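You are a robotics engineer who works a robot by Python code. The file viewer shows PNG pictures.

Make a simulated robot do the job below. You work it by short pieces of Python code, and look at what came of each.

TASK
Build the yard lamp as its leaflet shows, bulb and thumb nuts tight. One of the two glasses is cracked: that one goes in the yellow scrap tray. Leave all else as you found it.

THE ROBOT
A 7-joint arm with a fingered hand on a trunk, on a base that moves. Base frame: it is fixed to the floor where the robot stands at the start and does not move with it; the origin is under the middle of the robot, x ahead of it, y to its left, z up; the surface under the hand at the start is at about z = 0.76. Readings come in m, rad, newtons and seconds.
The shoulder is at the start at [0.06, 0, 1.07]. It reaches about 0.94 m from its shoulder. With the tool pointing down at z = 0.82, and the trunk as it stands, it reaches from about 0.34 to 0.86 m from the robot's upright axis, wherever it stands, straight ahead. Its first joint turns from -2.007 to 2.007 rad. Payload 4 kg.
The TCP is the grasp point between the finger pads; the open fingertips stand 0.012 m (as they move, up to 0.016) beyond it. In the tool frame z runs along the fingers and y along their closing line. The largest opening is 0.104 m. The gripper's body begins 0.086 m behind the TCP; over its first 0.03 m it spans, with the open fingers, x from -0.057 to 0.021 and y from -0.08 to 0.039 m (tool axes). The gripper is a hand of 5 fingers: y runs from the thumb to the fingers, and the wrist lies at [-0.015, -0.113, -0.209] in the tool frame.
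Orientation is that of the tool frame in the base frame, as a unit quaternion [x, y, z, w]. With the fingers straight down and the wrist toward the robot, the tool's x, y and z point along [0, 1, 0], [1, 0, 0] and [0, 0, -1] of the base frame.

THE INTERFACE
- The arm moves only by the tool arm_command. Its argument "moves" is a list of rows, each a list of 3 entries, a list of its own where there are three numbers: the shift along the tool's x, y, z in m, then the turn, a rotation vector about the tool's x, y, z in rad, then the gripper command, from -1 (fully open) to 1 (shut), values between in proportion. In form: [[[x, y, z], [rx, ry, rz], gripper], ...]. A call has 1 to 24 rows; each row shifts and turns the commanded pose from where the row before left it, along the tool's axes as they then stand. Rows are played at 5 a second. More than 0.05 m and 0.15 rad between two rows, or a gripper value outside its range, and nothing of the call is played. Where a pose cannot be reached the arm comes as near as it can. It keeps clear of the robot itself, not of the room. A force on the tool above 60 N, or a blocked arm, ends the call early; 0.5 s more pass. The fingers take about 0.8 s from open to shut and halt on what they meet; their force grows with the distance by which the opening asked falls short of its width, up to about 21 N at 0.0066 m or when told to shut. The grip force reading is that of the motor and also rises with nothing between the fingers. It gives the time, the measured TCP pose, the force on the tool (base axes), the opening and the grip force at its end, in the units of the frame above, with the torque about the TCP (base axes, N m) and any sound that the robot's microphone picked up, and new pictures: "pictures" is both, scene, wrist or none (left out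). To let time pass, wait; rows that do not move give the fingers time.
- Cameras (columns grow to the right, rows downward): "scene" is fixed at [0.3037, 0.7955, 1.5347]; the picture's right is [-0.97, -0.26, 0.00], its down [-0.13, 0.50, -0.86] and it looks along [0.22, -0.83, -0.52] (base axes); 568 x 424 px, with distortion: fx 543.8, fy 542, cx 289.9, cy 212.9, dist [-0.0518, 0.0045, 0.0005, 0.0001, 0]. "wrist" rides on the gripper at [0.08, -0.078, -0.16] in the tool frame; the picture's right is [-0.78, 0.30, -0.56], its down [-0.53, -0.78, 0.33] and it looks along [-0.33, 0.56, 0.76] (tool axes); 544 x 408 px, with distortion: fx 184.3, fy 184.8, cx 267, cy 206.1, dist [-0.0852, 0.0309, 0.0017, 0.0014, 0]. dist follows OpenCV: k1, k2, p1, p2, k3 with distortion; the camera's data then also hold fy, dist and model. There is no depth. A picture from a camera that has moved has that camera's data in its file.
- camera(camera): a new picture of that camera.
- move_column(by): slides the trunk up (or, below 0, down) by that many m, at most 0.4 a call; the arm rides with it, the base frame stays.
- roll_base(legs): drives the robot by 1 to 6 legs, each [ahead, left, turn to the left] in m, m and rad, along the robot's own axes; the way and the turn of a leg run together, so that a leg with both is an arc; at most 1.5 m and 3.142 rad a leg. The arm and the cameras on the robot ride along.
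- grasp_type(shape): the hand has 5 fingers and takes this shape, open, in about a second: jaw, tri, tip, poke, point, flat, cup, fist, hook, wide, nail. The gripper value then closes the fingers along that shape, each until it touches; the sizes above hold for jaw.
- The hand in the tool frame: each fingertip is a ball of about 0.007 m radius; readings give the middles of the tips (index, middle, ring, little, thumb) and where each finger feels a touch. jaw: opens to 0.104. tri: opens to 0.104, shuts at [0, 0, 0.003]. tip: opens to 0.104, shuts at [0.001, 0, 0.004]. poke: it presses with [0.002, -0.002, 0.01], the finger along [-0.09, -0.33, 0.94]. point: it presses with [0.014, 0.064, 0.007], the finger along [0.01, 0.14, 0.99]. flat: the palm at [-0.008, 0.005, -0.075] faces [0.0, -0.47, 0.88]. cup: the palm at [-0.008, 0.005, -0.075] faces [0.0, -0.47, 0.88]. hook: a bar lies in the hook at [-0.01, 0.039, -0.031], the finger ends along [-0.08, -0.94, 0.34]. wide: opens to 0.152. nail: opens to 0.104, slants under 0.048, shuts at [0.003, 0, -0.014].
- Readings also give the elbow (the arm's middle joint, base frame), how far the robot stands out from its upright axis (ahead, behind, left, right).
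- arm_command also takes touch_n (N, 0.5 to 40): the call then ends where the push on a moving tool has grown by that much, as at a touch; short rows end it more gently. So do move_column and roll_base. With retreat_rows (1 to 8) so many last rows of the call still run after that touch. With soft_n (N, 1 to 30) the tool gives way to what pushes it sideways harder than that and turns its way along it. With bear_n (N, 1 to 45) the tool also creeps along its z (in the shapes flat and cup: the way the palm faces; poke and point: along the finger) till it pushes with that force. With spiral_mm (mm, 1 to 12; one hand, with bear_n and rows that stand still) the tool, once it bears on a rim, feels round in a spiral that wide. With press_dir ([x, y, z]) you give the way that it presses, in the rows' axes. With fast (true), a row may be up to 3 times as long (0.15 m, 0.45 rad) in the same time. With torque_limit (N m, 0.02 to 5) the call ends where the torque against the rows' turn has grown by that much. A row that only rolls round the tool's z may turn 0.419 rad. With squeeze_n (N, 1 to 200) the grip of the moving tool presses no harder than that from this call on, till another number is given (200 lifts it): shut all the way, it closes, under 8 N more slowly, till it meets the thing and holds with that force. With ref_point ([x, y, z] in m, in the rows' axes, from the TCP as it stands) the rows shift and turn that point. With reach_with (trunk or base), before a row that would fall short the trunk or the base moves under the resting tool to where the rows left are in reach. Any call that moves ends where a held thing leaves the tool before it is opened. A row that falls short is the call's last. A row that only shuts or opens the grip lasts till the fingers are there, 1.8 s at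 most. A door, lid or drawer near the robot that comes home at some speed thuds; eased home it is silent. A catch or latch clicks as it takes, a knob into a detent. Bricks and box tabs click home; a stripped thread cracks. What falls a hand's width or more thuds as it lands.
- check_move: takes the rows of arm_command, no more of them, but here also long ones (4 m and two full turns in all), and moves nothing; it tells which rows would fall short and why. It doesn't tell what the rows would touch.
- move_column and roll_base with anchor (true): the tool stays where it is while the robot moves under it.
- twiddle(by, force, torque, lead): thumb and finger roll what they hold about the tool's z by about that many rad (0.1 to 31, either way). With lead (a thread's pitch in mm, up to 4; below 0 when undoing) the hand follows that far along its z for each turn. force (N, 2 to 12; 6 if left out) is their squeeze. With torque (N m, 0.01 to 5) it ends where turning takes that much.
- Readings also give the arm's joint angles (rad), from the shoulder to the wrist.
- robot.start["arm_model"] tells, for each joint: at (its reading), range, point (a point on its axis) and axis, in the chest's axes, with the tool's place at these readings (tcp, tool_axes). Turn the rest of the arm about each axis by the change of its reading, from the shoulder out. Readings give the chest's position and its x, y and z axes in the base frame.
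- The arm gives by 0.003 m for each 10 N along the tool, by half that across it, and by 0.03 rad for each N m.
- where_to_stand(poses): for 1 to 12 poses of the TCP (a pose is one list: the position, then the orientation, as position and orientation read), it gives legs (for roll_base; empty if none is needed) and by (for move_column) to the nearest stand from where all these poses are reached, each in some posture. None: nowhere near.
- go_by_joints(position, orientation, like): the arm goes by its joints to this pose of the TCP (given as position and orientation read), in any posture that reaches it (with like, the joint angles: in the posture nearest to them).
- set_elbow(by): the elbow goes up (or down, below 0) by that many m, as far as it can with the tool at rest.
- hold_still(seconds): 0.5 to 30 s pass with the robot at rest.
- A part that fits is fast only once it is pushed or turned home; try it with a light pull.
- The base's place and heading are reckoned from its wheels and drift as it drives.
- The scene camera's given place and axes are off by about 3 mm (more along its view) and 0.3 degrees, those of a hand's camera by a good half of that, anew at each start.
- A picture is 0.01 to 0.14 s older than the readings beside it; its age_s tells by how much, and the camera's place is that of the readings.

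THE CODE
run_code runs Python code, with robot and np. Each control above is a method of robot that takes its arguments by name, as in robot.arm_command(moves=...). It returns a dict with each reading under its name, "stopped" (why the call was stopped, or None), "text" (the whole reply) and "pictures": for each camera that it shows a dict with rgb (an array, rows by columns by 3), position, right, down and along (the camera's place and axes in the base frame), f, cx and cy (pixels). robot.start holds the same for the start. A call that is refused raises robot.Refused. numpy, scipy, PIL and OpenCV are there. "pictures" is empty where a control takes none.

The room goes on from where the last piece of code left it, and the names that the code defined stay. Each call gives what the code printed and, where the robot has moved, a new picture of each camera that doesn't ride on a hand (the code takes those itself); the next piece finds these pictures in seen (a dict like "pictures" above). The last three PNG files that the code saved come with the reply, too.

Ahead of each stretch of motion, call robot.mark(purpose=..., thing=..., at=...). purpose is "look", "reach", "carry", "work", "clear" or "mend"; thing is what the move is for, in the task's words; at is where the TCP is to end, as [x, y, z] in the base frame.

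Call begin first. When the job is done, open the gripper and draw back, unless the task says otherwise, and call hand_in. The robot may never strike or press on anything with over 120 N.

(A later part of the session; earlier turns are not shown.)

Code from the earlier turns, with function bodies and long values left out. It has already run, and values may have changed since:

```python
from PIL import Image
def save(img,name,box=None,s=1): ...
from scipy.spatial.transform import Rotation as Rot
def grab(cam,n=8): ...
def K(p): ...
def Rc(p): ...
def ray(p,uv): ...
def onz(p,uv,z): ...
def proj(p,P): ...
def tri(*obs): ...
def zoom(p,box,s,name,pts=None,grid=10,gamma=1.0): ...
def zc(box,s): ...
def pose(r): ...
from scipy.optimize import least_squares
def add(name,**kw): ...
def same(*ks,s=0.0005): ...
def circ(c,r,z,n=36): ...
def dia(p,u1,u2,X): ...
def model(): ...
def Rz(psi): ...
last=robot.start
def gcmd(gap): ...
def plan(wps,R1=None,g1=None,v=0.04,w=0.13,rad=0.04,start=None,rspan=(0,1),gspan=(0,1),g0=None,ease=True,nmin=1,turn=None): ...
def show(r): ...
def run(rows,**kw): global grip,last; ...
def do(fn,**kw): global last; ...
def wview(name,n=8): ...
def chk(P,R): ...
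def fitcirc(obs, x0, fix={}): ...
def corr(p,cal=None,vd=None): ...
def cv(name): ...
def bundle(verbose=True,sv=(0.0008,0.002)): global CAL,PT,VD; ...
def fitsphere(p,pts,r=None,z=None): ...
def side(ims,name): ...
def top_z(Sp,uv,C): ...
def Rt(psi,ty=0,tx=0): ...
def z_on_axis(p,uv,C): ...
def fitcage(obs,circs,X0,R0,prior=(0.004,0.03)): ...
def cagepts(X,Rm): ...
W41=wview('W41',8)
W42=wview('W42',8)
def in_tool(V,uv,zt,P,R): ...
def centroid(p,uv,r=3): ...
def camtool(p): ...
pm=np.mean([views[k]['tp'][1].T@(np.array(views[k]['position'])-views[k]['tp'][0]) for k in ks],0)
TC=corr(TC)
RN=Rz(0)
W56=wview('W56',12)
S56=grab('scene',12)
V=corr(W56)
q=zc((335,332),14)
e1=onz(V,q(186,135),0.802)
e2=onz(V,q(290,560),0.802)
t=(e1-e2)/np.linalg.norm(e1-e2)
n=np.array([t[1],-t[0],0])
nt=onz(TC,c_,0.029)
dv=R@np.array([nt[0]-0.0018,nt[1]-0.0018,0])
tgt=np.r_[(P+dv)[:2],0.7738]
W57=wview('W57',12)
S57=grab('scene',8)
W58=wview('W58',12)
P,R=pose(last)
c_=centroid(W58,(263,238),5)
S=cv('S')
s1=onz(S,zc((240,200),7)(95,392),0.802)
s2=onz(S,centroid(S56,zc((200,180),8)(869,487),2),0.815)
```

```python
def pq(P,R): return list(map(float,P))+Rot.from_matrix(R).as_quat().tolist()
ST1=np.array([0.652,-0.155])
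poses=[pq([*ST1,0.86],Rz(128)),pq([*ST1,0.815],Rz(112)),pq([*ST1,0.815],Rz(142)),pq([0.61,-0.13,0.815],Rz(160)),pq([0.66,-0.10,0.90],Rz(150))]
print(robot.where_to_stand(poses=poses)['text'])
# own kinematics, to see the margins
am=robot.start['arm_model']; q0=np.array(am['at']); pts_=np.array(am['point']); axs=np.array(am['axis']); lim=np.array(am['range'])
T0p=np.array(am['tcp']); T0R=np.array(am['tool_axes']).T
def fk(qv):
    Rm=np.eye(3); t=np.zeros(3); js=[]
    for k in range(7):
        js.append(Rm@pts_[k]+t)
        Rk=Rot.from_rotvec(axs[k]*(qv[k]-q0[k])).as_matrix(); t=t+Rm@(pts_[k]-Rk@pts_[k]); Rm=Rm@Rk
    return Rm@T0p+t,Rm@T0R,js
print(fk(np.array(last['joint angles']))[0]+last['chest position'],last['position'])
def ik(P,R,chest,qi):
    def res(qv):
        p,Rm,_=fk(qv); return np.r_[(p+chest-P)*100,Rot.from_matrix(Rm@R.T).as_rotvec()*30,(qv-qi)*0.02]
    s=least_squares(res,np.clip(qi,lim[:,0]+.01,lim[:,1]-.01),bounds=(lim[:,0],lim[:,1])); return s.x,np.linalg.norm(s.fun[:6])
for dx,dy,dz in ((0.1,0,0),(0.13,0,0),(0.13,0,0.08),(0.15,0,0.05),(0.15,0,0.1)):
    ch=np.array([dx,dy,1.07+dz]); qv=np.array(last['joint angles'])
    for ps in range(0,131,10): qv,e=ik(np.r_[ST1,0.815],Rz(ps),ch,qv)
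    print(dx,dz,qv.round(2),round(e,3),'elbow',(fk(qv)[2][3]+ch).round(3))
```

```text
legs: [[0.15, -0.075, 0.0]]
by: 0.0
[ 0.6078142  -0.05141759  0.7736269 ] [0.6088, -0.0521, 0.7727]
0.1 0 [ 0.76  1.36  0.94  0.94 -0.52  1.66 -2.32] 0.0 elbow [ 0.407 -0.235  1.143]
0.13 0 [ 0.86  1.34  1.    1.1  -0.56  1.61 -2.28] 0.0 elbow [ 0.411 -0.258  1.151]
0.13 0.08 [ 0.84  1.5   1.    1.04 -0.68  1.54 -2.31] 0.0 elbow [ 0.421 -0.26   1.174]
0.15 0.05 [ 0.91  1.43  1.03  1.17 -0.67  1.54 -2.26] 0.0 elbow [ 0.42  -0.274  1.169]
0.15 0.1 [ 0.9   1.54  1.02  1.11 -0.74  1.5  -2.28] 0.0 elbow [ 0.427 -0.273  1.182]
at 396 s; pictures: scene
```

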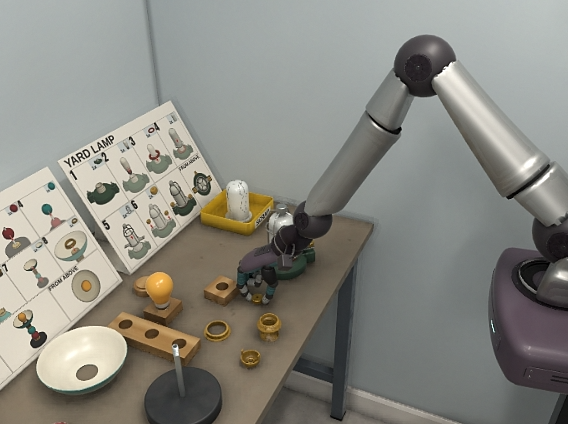

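```python
robot.mark(purpose='carry',thing='thumb nut',at=[*ST1,0.821])
P,R=pose(last)
run(plan([[P[0],P[1],0.865]],R,v=0.022))
S59=grab('scene',12)
do(robot.roll_base,legs=[[0.13,0,0]],anchor=True)
print(last['robot x, y, heading'])
W60=wview('W60',8); S60=grab('scene',12)
zoom(W60,(200,190,380,380),5,'a.png',gamma=0.8)
zoom(S60,(225,180,330,300),9,'b.png')
```

```text
stopped: None | t 398.2 pos [0.6077, -0.0533, 0.8651] psi 0.2 z [-0.     0.003 -1.   ] F [-0.5, -0.2, -0.7] M [0.01, -0.03, 0.03] gap 0.0229 gf 7.7
   fingertips: [[0.0015, 0.0176, 0.0039], [-0.0087, -0.0027, -0.059], [-0.0257, -0.0046, -0.0658], [-0.037, -0.0055, -0.0699], [-0.0001, -0.018, 0.0031]] | touch: [[-0.0003, 0.0132, 0.0031], -, -, -, [0.0007, -0.0117, 0.0032]] | joint angles: [0.288, 0.674, 0.166, 1.787, 0.316, 0.054, -0.504] | joints allow a turn about the tool's z of: [3.316, -3.142]
stopped: None | t 401.7 pos [0.6101, -0.0522, 0.8663] psi 0.4 z [-0.003  0.003 -1.   ] F [-0.5, -0.3, 0.1] M [0.0, -0.02, 0.01] gap 0.0229 gf 8.2
   fingertips: [[0.0015, 0.0176, 0.0039], [-0.0087, -0.0027, -0.059], [-0.0257, -0.0046, -0.0658], [-0.037, -0.0055, -0.0699], [-0.0001, -0.018, 0.0031]] | touch: [[0.0, 0.0129, 0.0037], -, -, -, [0.001, -0.0125, 0.0025]] | joint angles: [0.653, 0.496, 0.482, 2.218, 0.278, -0.155, -0.583]
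[0.1311, -0.0027, 0.001]
at 402 s; pictures: scene, a.png, b.png
```

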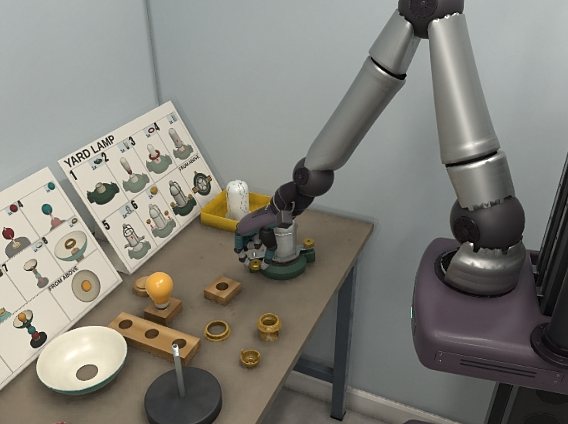

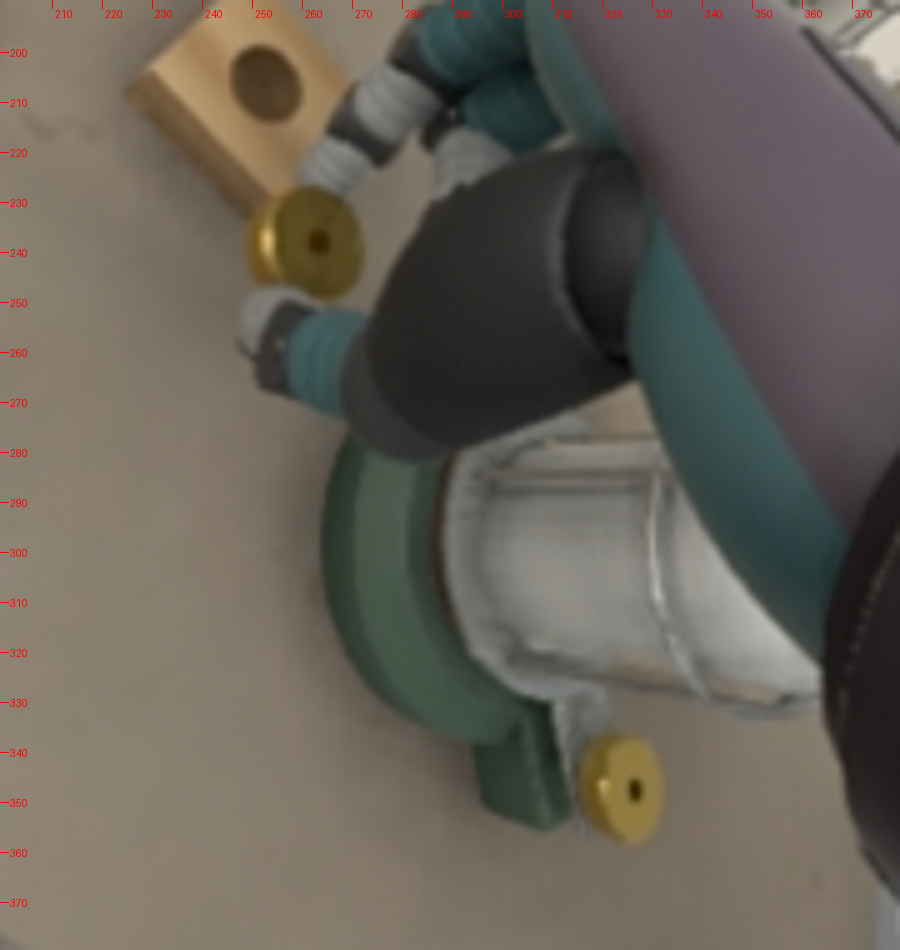

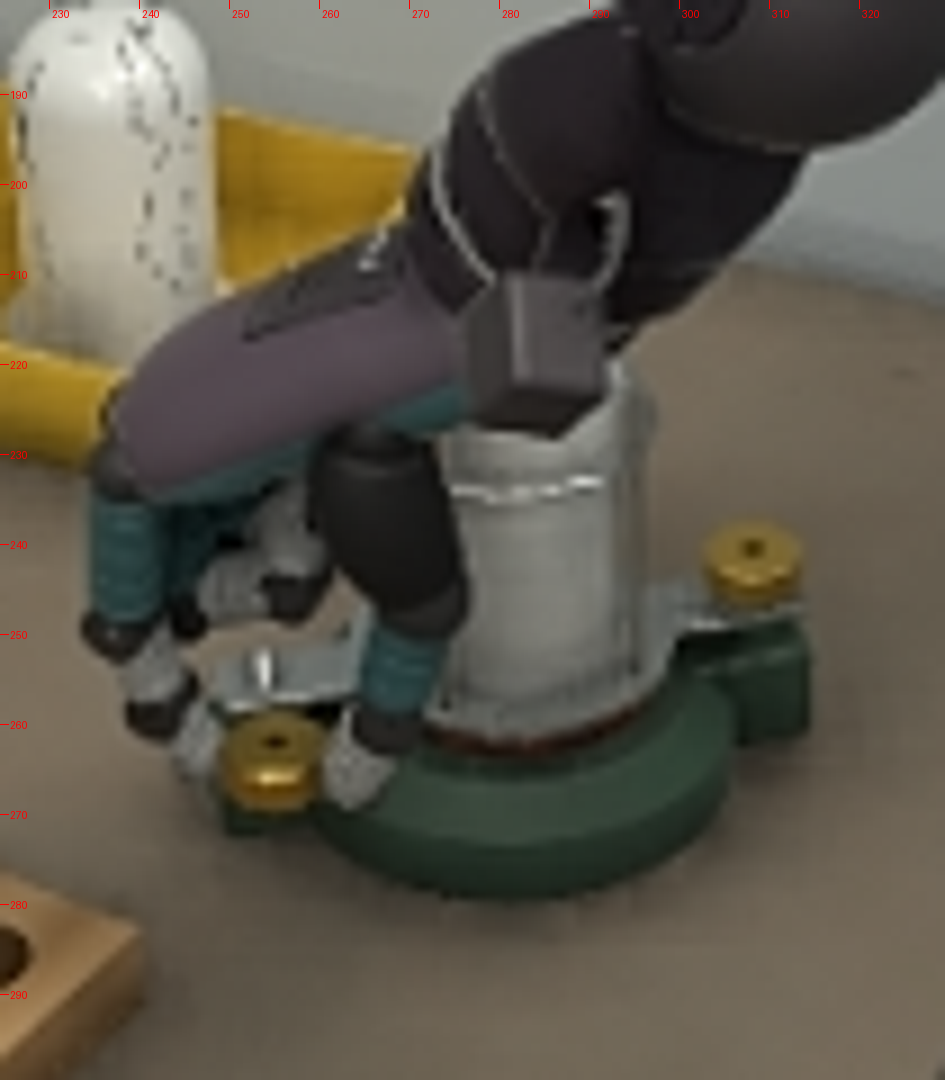

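```python
qs=zc((225,180),9); S=cv('S')
s1=onz(S,qs(265,680),0.802); s2=onz(S,centroid(S60,qs(752,548),2),0.815); print(s1,s2,np.linalg.norm((s1-s2)[:2]))
YAW=np.degrees(np.arctan2(*(s1-s2)[1::-1])); LC=(s1+s2)[:2]/2; print(YAW,LC)
print('nut2 in wrist (odometry frame)',onz(corr(W60),centroid(W60,zc((200,190),5)(635,790),3),0.815),' before',onz(corr(W56),centroid(W56,zc((170,170),5)(994,958),3),0.815))
HS=[(0,-.018,.003,.008),(.002,-.03,-.02,.01),(.003,-.038,-.04,.012),(.004,-.032,-.068,.017),(0,.018,.003,.008),(.003,.035,-.01,.009),(.007,.045,-.035,.01),(.01,.03,-.08,.012),(0,0,.005,.014),
    (-.015,-.07,-.153,.042),(-.015,-.113,-.209,.05),(.088,-.088,-.175,.025)]
for x in (-.011,-.028,-.046): HS+=[(x,.03,-.04,.011),(x,0,-.04,.01),(x,.03,-.078,.012)]
for x in (-.045,-.018,.009):
    for t in (0,.33,.66,1): HS.append((x,.025-.08*t,-.088-.037*t,.013))
HS=np.array(HS)
def clear(P,R,C):
    X=P+HS[:,:3]@R.T; r=np.linalg.norm(X[:,:2]-C,axis=1); best=np.full(len(X),9.)
    for rr,zt in ((.037,.885),(.03,.9),(.012,.922),(.058,.79)):
        best=np.minimum(best,np.hypot(np.clip(r-rr,0,None),np.clip(X[:,2]-zt,0,None)))
    dd=best-HS[:,3]; return round(float(dd.min()),3),int(dd.argmin())
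def trace(rows,start=None):
    P,R=start or pose(last); out=[]
    for s,w,g_ in rows:
        P=P+R@np.array(s); R=R@Rot.from_rotvec(w).as_matrix(); out.append((P,R))
    return out
PSI1=YAW+180-90+6; RS=Rz(PSI1); print(PSI1)
tgt=np.r_[s1[:2],0.848]-RS@np.array([0.005,0.002,0])
P,R=pose(last)
rows=plan([[0.66,-0.075,0.872],[tgt[0]+0.018,tgt[1]+0.018,0.862],tgt],RS,v=0.03,w=0.14,rad=0.04,rspan=(0,0.85),turn=1)
print(len(rows),[clear(p,r_,LC)[0] for p,r_ in trace(rows)]); print(robot.check_move(moves=rows[:24])['text'])
for ps in range(95,170,10): print(ps,clear(np.r_[s1[:2],0.814],Rz(ps),LC),end=' ')
```

```text
[ 0.65172579 -0.15663794  0.802     ] [ 0.54131868 -0.22862939  0.815     ] 0.13180477479359082
33.10653997915247 [ 0.59652224 -0.19263367]
nut2 in wrist (odometry frame) [ 0.54191448 -0.22864676  0.815     ]  before [ 0.54011989 -0.23014919  0.815     ]
129.10653997915247
21 [0.052, 0.054, 0.058, 0.063, 0.063, 0.057, 0.051, 0.046, 0.043, 0.04, 0.039, 0.039, 0.041, 0.043, 0.045, 0.043, 0.038, 0.032, 0.026, 0.022, 0.02]
every row is in reach
fingertips at the last pose, as now bent (base frame): [[0.644, -0.142, 0.843], [0.664, -0.152, 0.906], [0.678, -0.143, 0.912], [0.688, -0.136, 0.917], [0.667, -0.169, 0.844]]
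95 (0.0, 3) 105 (0.006, 3) 115 (0.007, 8) 125 (0.007, 8) 135 (0.007, 8) 145 (0.005, 7) 155 (0.001, 7) 165 (-0.005, 6)
at 402 s; pictures: scene
```

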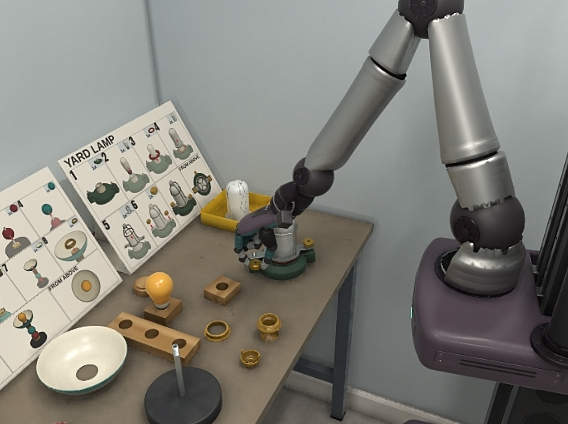

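```python
run(rows); print(tgt,last['elbow'])
W61=wview('W61',24); S61=grab('scene',16); P,R=pose(last)
zoom(W61,(205,205,290,290),11,'a.png',gamma=0.8)
zoom(S61,(215,190,305,285),11,'b.png')
```

```text
stopped: None | t 406.7 pos [0.6552, -0.1572, 0.8469] psi 129.0 z [ 0.003 -0.003 -1.   ] F [-0.7, 0.2, -0.3] M [-0.01, -0.01, 0.0] gap 0.0222 gf 7.9
   fingertips: [[0.0015, 0.0176, 0.0039], [-0.0087, -0.0027, -0.059], [-0.0257, -0.0046, -0.0658], [-0.037, -0.0055, -0.0699], [-0.0001, -0.018, 0.0031]] | touch: [[-0.0003, 0.0124, 0.0033], -, -, -, [0.0014, -0.012, 0.003]] | joint angles: [0.885, 1.29, 1.047, 1.121, -0.55, 1.642, -2.239] | joints allow a turn about the tool's z of: [6.109, -1.047]
[ 0.65686719 -0.15503607  0.848     ] [0.4051, -0.2629, 1.1678]
at 407 s; pictures: scene, a.png, b.png
```

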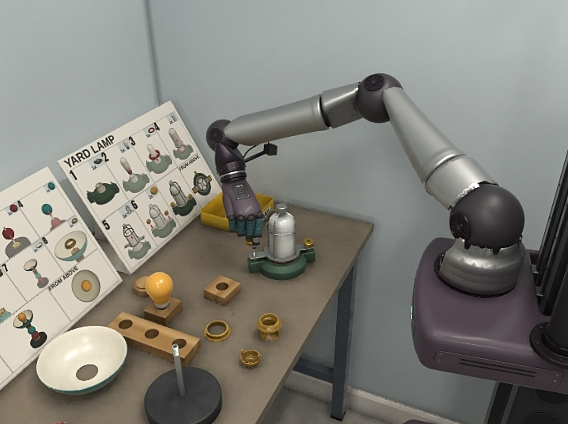

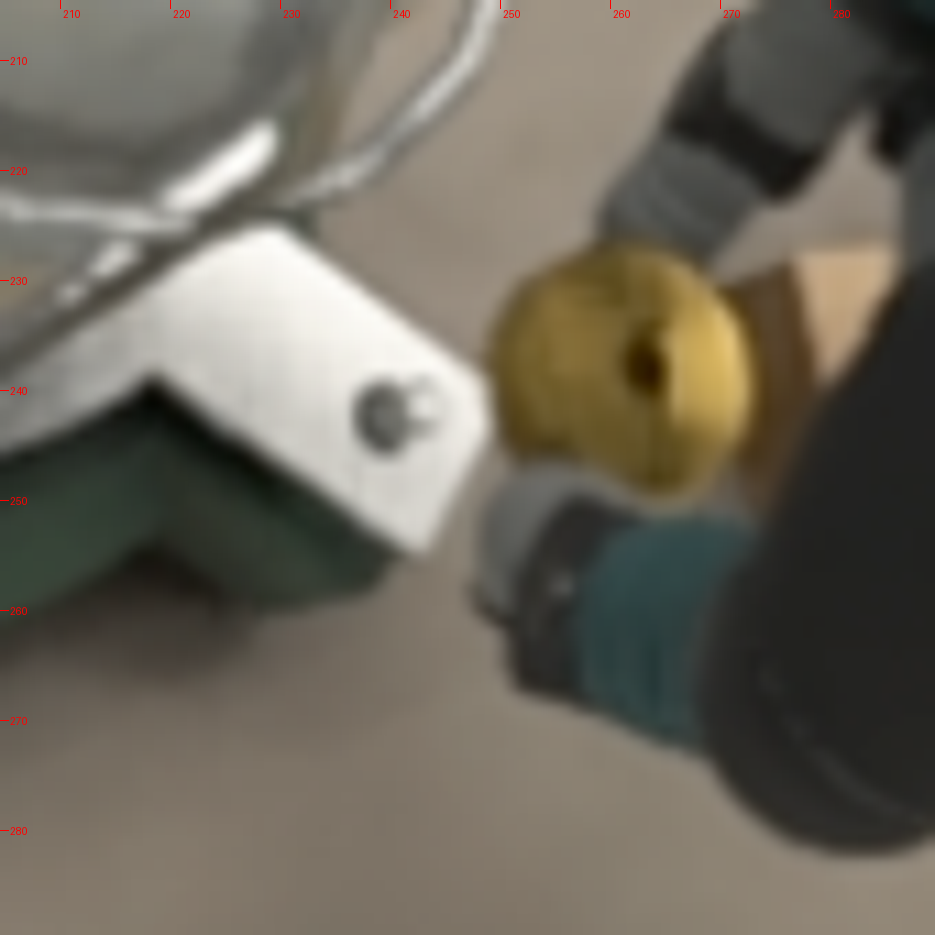

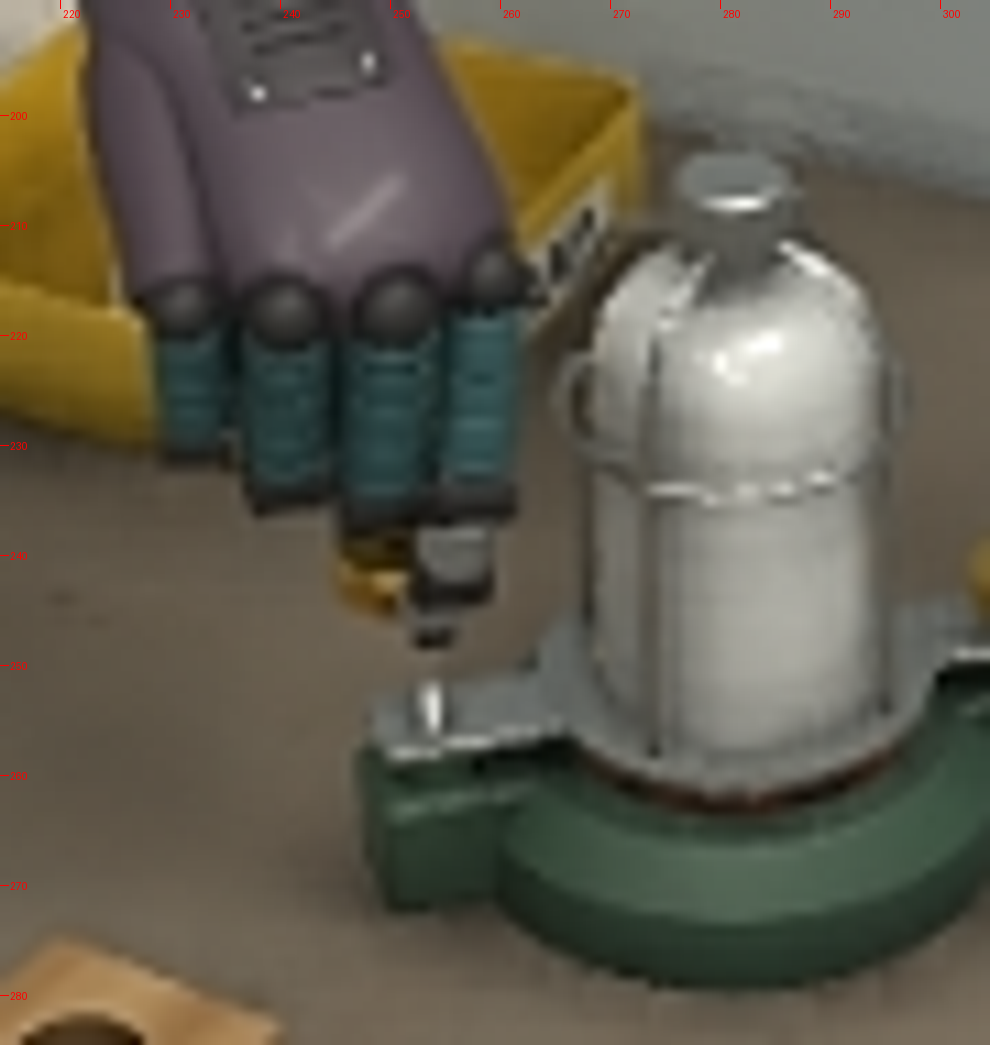

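```python
q=zc((205,205),11)
zoom(W61,(230,230,254,254),30,'a.png',grid=5)
Pz=np.mean([P[2],W61['position'][2]-(R@pm)[2]]); print(Pz)
nh=centroid(W61,q(647,367),3); NT=onz(TC,nh,0.0); print('nut',nh,NT.round(4))
print('stud top',onz(TC,q(420,405),Pz-0.8125).round(4),'hole',onz(TC,q(388,416),Pz-0.802).round(4))
print('corners',[onz(TC,q(*u),Pz-0.802).round(4) for u in [(152,373),(421,557)]])
# the same numbers for the first nut, when it went on well
q2=zc((215,215),9)
print('first: stud',onz(TC,(241.3,244.2),0.8493-0.802).round(4),'corner43',onz(TC,q2(62,257),0.8493-0.802).round(4),'corner45',onz(TC,q2(150,234),0.8206-0.802).round(4),'nut45',onz(TC,(262.81,238.15),0).round(4))
```

```text
0.8469659605075667
nut [263.0306239  237.91927396] [0.0013 0.0021 0.    ]
stud top [0.0082 0.0017 0.0345] hole [0.0073 0.003  0.045 ]
corners [array([ 0.0336, -0.0059,  0.045 ]), array([-0.0027, -0.0094,  0.045 ])]
first: stud [0.0036 0.0028 0.0473] corner43 [ 0.0273 -0.0082  0.0473] corner45 [ 0.0263 -0.0104  0.0186] nut45 [0.0015 0.0017 0.    ]
at 407 s; pictures: a.png
```

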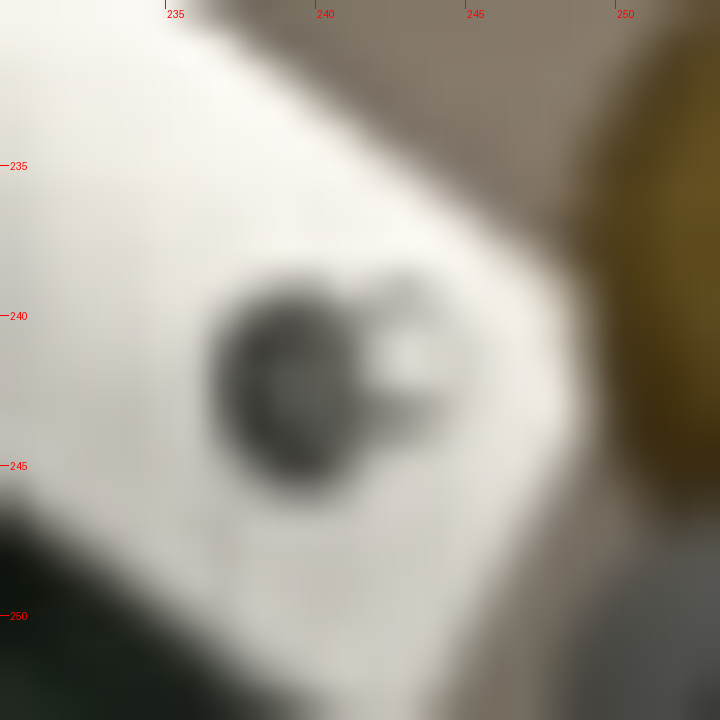

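```python
q=zc((205,205),11)
COFF=onz(TC,q(152,373),Pz-0.802)[:2]-np.array([0.0075,0.0026])
dv=R@np.array([0.0062,0.0004,0]); t1=np.r_[(P+dv)[:2],0.828]
run(plan([[t1[0],t1[1],0.838],t1],R,v=0.006)); print(t1)
W62=wview('W62',16); S62=grab('scene',16); P,R=pose(last)
zoom(W62,(215,215,280,275),15,'a.png',gamma=0.8)
side([zoom(S61,(238,232,272,266),16,None,gamma=0.8),zoom(S62,(238,232,272,266),16,None,gamma=0.8)],'b.png')
```

```text
stopped: None | t 408.0 pos [0.6509, -0.1599, 0.8275] psi 129.0 z [ 0.003 -0.003 -1.   ] F [0.1, -0.1, -0.3] M [0.03, 0.01, 0.0] gap 0.0222 gf 8.1
   fingertips: [[0.0015, 0.0176, 0.0039], [-0.0087, -0.0027, -0.059], [-0.0257, -0.0046, -0.0658], [-0.037, -0.0055, -0.0699], [-0.0001, -0.018, 0.0031]] | touch: [[-0.0004, 0.0131, 0.004], -, -, -, [0.0011, -0.0125, 0.0033]] | joint angles: [0.901, 1.33, 1.051, 1.131, -0.59, 1.618, -2.246] | joints allow a turn about the tool's z of: [2.967, -1.047]
[ 0.65013282 -0.16079495  0.828     ]
at 408 s; pictures: scene, a.png, b.png
```

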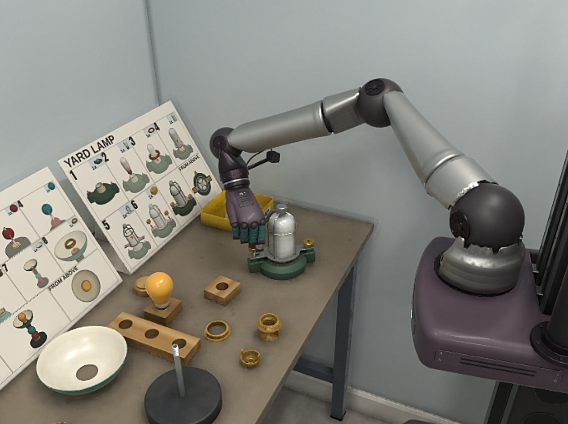

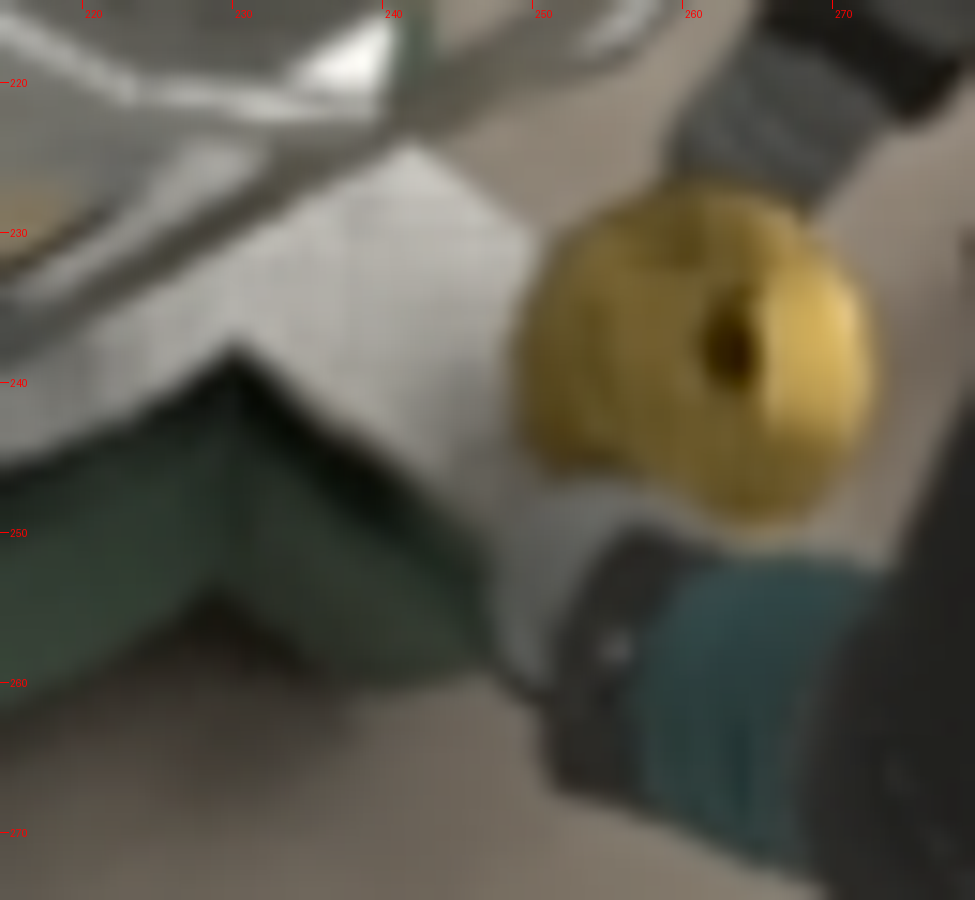

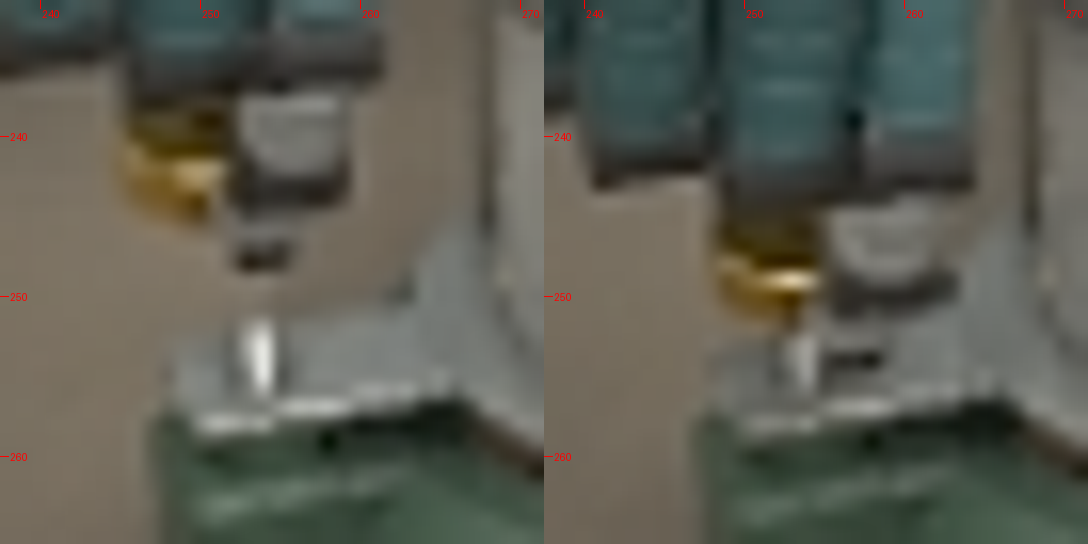

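```python
q=zc((215,215),15)
Pz=np.mean([P[2],W62['position'][2]-(R@pm)[2]])
stud=onz(TC,q(236,342),Pz-0.802)[:2]-COFF; NT=onz(TC,centroid(W62,q(731,350),3),0.0); err=stud-NT[:2]; print(Pz,stud,NT,err)
if np.linalg.norm(err)<0.0022:
    dv=R@np.r_[err*0.8,0]; t1=P+[dv[0],dv[1],-0.001]
    run(plan([t1],R,v=0.002,ease=False)+plan([t1+[0,0,-0.012]],R,v=0.001,ease=False,start=(t1,R)),touch_n=2.5)
    W63=wview('W63',16); S63=grab('scene',16); P,R=pose(last)
    side([zoom(W62,(215,215,280,275),9,None,gamma=0.8),zoom(W63,(215,215,280,275),9,None,gamma=0.8)],'a.png')
    side([zoom(S62,(238,232,272,266),16,None,gamma=0.8),zoom(S63,(238,232,272,266),16,None,gamma=0.8)],'b.png')
```

```text
0.8271159605075666 [0.00072913 0.00320396] [0.00136676 0.00221234 0.        ] [-0.00063762  0.00099162]
stopped: stopped in row 11: the force on the tool changed by as much as was asked; the commanded pose now lies on the row's line, as far along as the tool got | t 410.7 pos [0.6495, -0.1595, 0.8204] psi 129.0 z [ 0.003 -0.003 -1.   ] F [1.5, -1.0, -0.4] M [0.01, 0.02, 0.02] gap 0.0221 gf 8.2
   fingertips: [[0.0006, 0.0168, 0.0047], [-0.0087, -0.0027, -0.059], [-0.0257, -0.0046, -0.0658], [-0.037, -0.0055, -0.0699], [-0.0001, -0.018, 0.0031]] | touch: [[0.0001, 0.0138, 0.0037], -, -, -, [0.0007, -0.0125, 0.0027]] | joint angles: [0.897, 1.339, 1.045, 1.133, -0.592, 1.606, -2.248] | joints allow a turn about the tool's z of: [2.967, -1.047] | stopped in row 11: the force on the tool changed by as much as was asked; the commanded pose now lies on the row's line, as far along as the tool got
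at 411 s; pictures: scene, a.png, b.png
```

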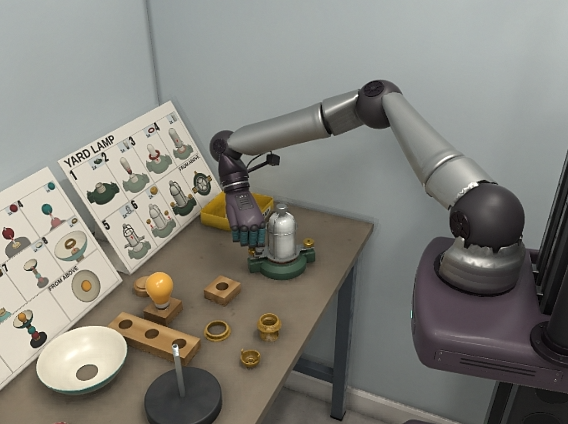

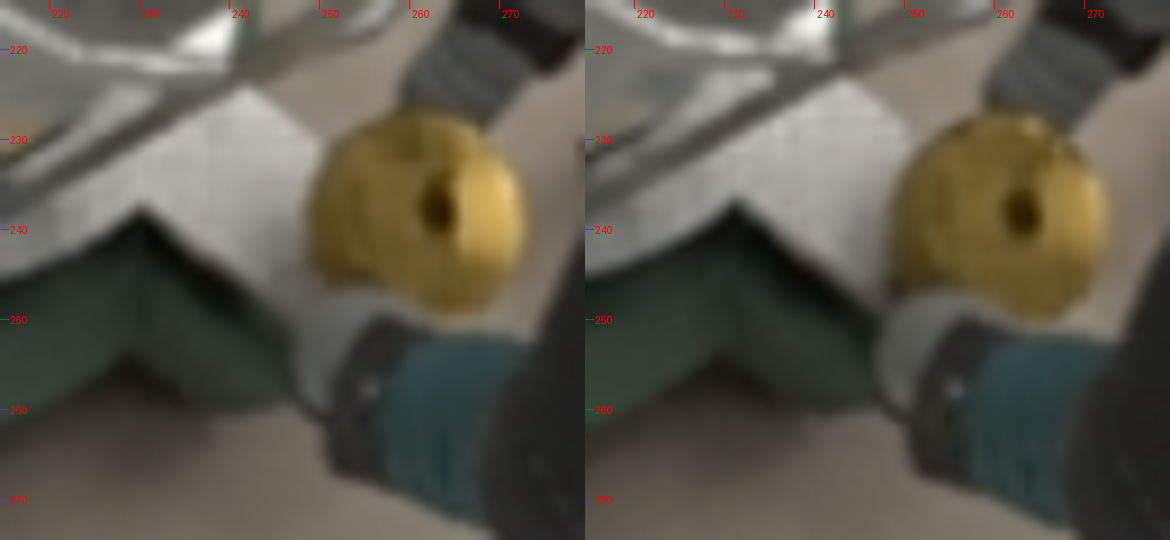

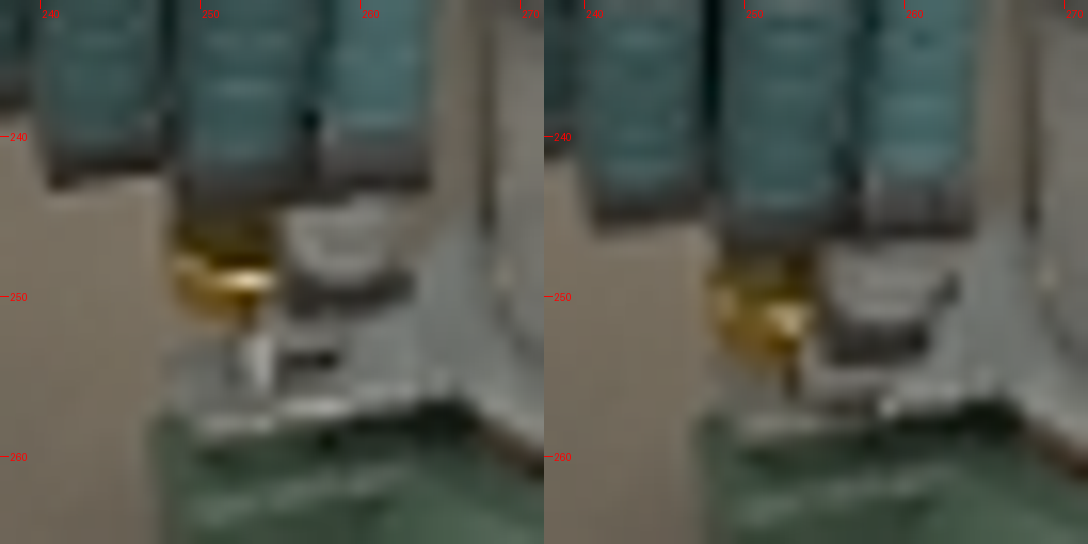

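```python
robot.mark(purpose='work',thing='thumb nut',at=[P[0],P[1],0.815])
do(robot.twiddle,by=12.6,force=6,lead=1.25); grip=gcmd(last['finger_gap'])
W64=wview('W64',16); S64=grab('scene',16); P,R=pose(last)
c_=centroid(W64,(263,238),4); print(c_,onz(TC,c_,0.0).round(4))
side([zoom(W63,(215,215,280,275),9,None,gamma=0.8),zoom(W64,(215,215,280,275),9,None,gamma=0.8)],'a.png')
side([zoom(S63,(238,232,272,266),16,None,gamma=0.8),zoom(S64,(238,232,272,266),16,None,gamma=0.8)],'b.png')
```

```text
stopped: None | t 446.7 pos [0.65, -0.1583, 0.8183] psi 129.0 z [ 0.003 -0.003 -1.   ] F [0.3, 0.1, -0.2] M [-0.01, -0.02, 0.0] gap 0.0282 gf 0.1
   fingertips: [[0.0097, 0.0198, 0.0033], [-0.0084, -0.0032, -0.0515], [-0.025, -0.006, -0.0585], [-0.0366, -0.0071, -0.065], [-0.0072, -0.0203, 0.0024]] | joint angles: [0.899, 1.342, 1.042, 1.134, -0.593, 1.6, -2.25] | fingers rolled: 12.619 | strokes: 18
[263.44442813 239.03876721] [0.0004 0.0012 0.    ]
at 447 s; pictures: scene, a.png, b.png
```

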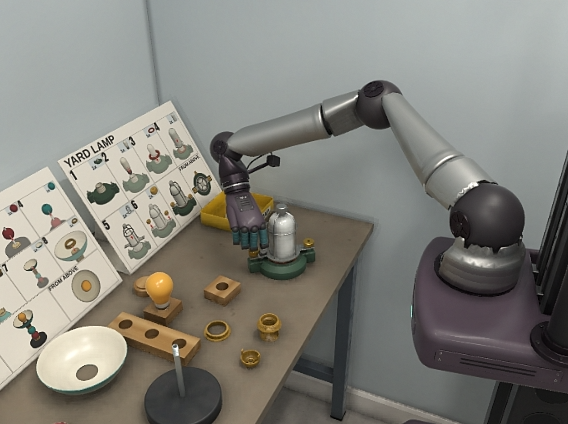

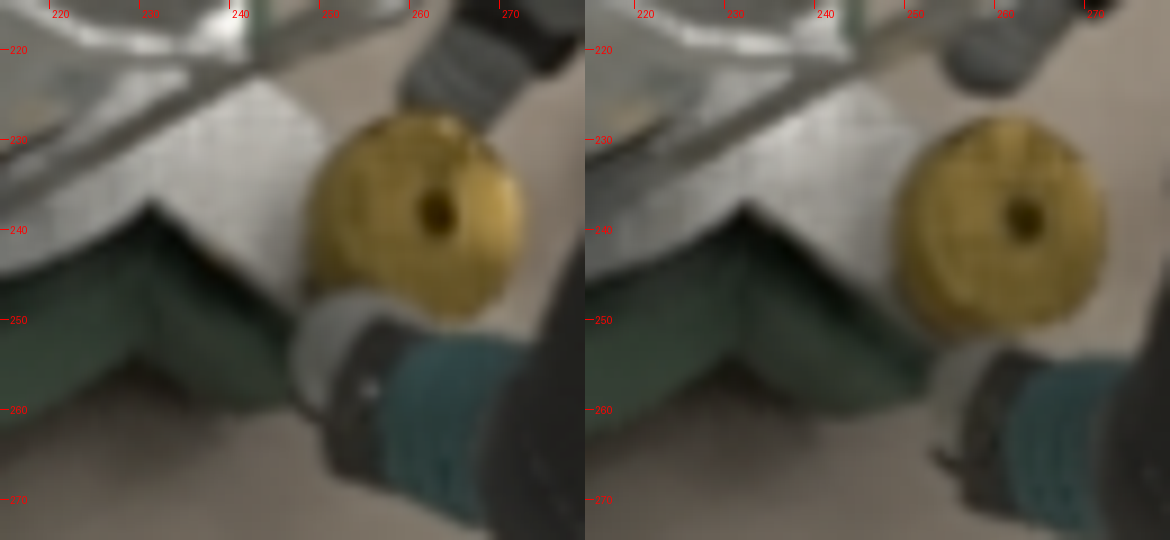

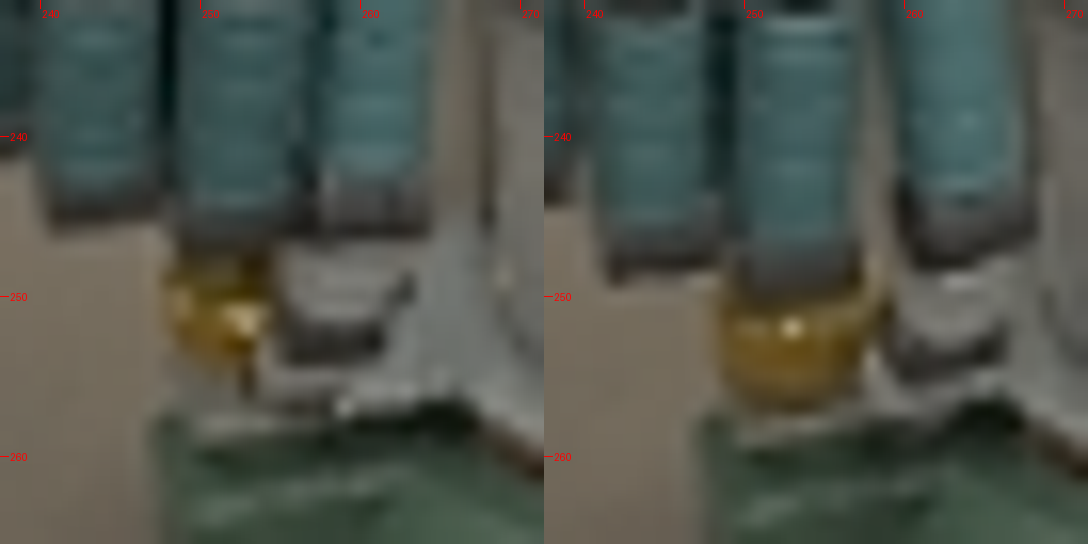

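```python
run([[[-0.0006,-0.0002,0.0018],[0,0,0],gcmd(0.034)],[[0,0,0],[0,0,0],gcmd(0.034)]])
do(robot.twiddle,by=9,force=7); grip=gcmd(last['finger_gap'])
W65=wview('W65',16); S65=grab('scene',16); P,R=pose(last)
c_=centroid(W65,(263,238),4); print(c_,onz(TC,c_,0.0).round(4))
side([zoom(W64,(215,215,280,275),9,None,gamma=0.8),zoom(W65,(215,215,280,275),9,None,gamma=0.8)],'a.png')
side([zoom(S64,(238,232,272,266),16,None,gamma=0.8),zoom(S65,(238,232,272,266),16,None,gamma=0.8)],'b.png')
```

```text
stopped: None | t 447.3 pos [0.6497, -0.1585, 0.8167] psi 129.0 z [ 0.003 -0.003 -1.   ] F [-0.1, -0.4, -0.7] M [0.02, 0.04, 0.0] gap 0.0329 gf 0.0
   fingertips: [[0.0004, 0.0245, 0.0035], [-0.009, -0.0038, -0.0466], [-0.0253, -0.0066, -0.0565], [-0.0364, -0.008, -0.062], [-0.0002, -0.0243, 0.0031]] | joint angles: [0.895, 1.346, 1.04, 1.131, -0.595, 1.599, -2.25] | joints allow a turn about the tool's z of: [2.967, -1.047]
stopped: None | t 474.2 pos [0.6496, -0.159, 0.8164] psi 129.0 z [ 0.003 -0.003 -1.   ] F [0.0, 0.3, 0.5] M [0.02, 0.01, 0.02] gap 0.0297 gf 0.1
   mean force: [0.91, 0.27, 0.67] | fingertips: [[0.0044, 0.022, 0.0037], [-0.0092, -0.0023, -0.0504], [-0.0241, -0.0061, -0.059], [-0.0372, -0.0072, -0.0652], [-0.004, -0.0225, 0.0034]] | joint angles: [0.897, 1.346, 1.04, 1.131, -0.595, 1.599, -2.251] | fingers rolled: 8.884 | strokes: 12
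[263.05611623 238.25379567] [0.0012 0.0018 0.    ]
at 474 s; pictures: scene, a.png, b.png
```

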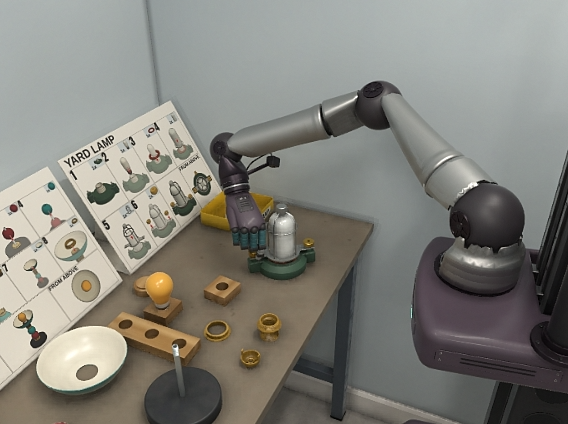

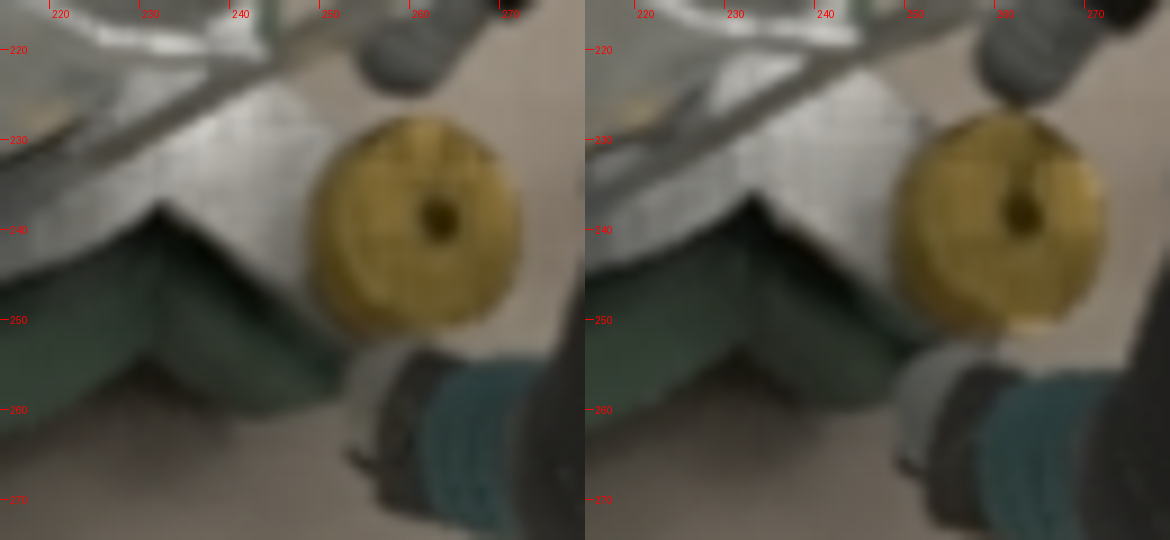

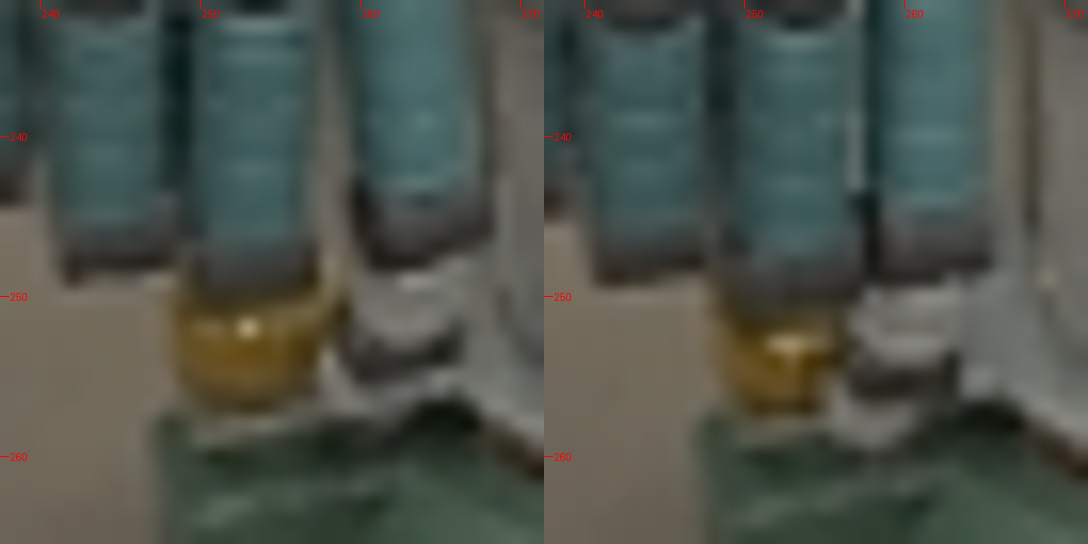

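```python
W=grab('wrist',6); S=grab('scene',6)
zoom(W,(170,130,370,330),4,'w.png',grid=20)
Image.fromarray(S['rgb']).resize((1136,848),Image.BICUBIC).save('s.png')
print(centroid(W,(263,238),4), onz(TC,centroid(W,(263,238),4),0.0))
```

```text
[263.05540789 238.25164035] [0.00117604 0.00179251 0.        ]
at 474 s; pictures: w.png, s.png
```

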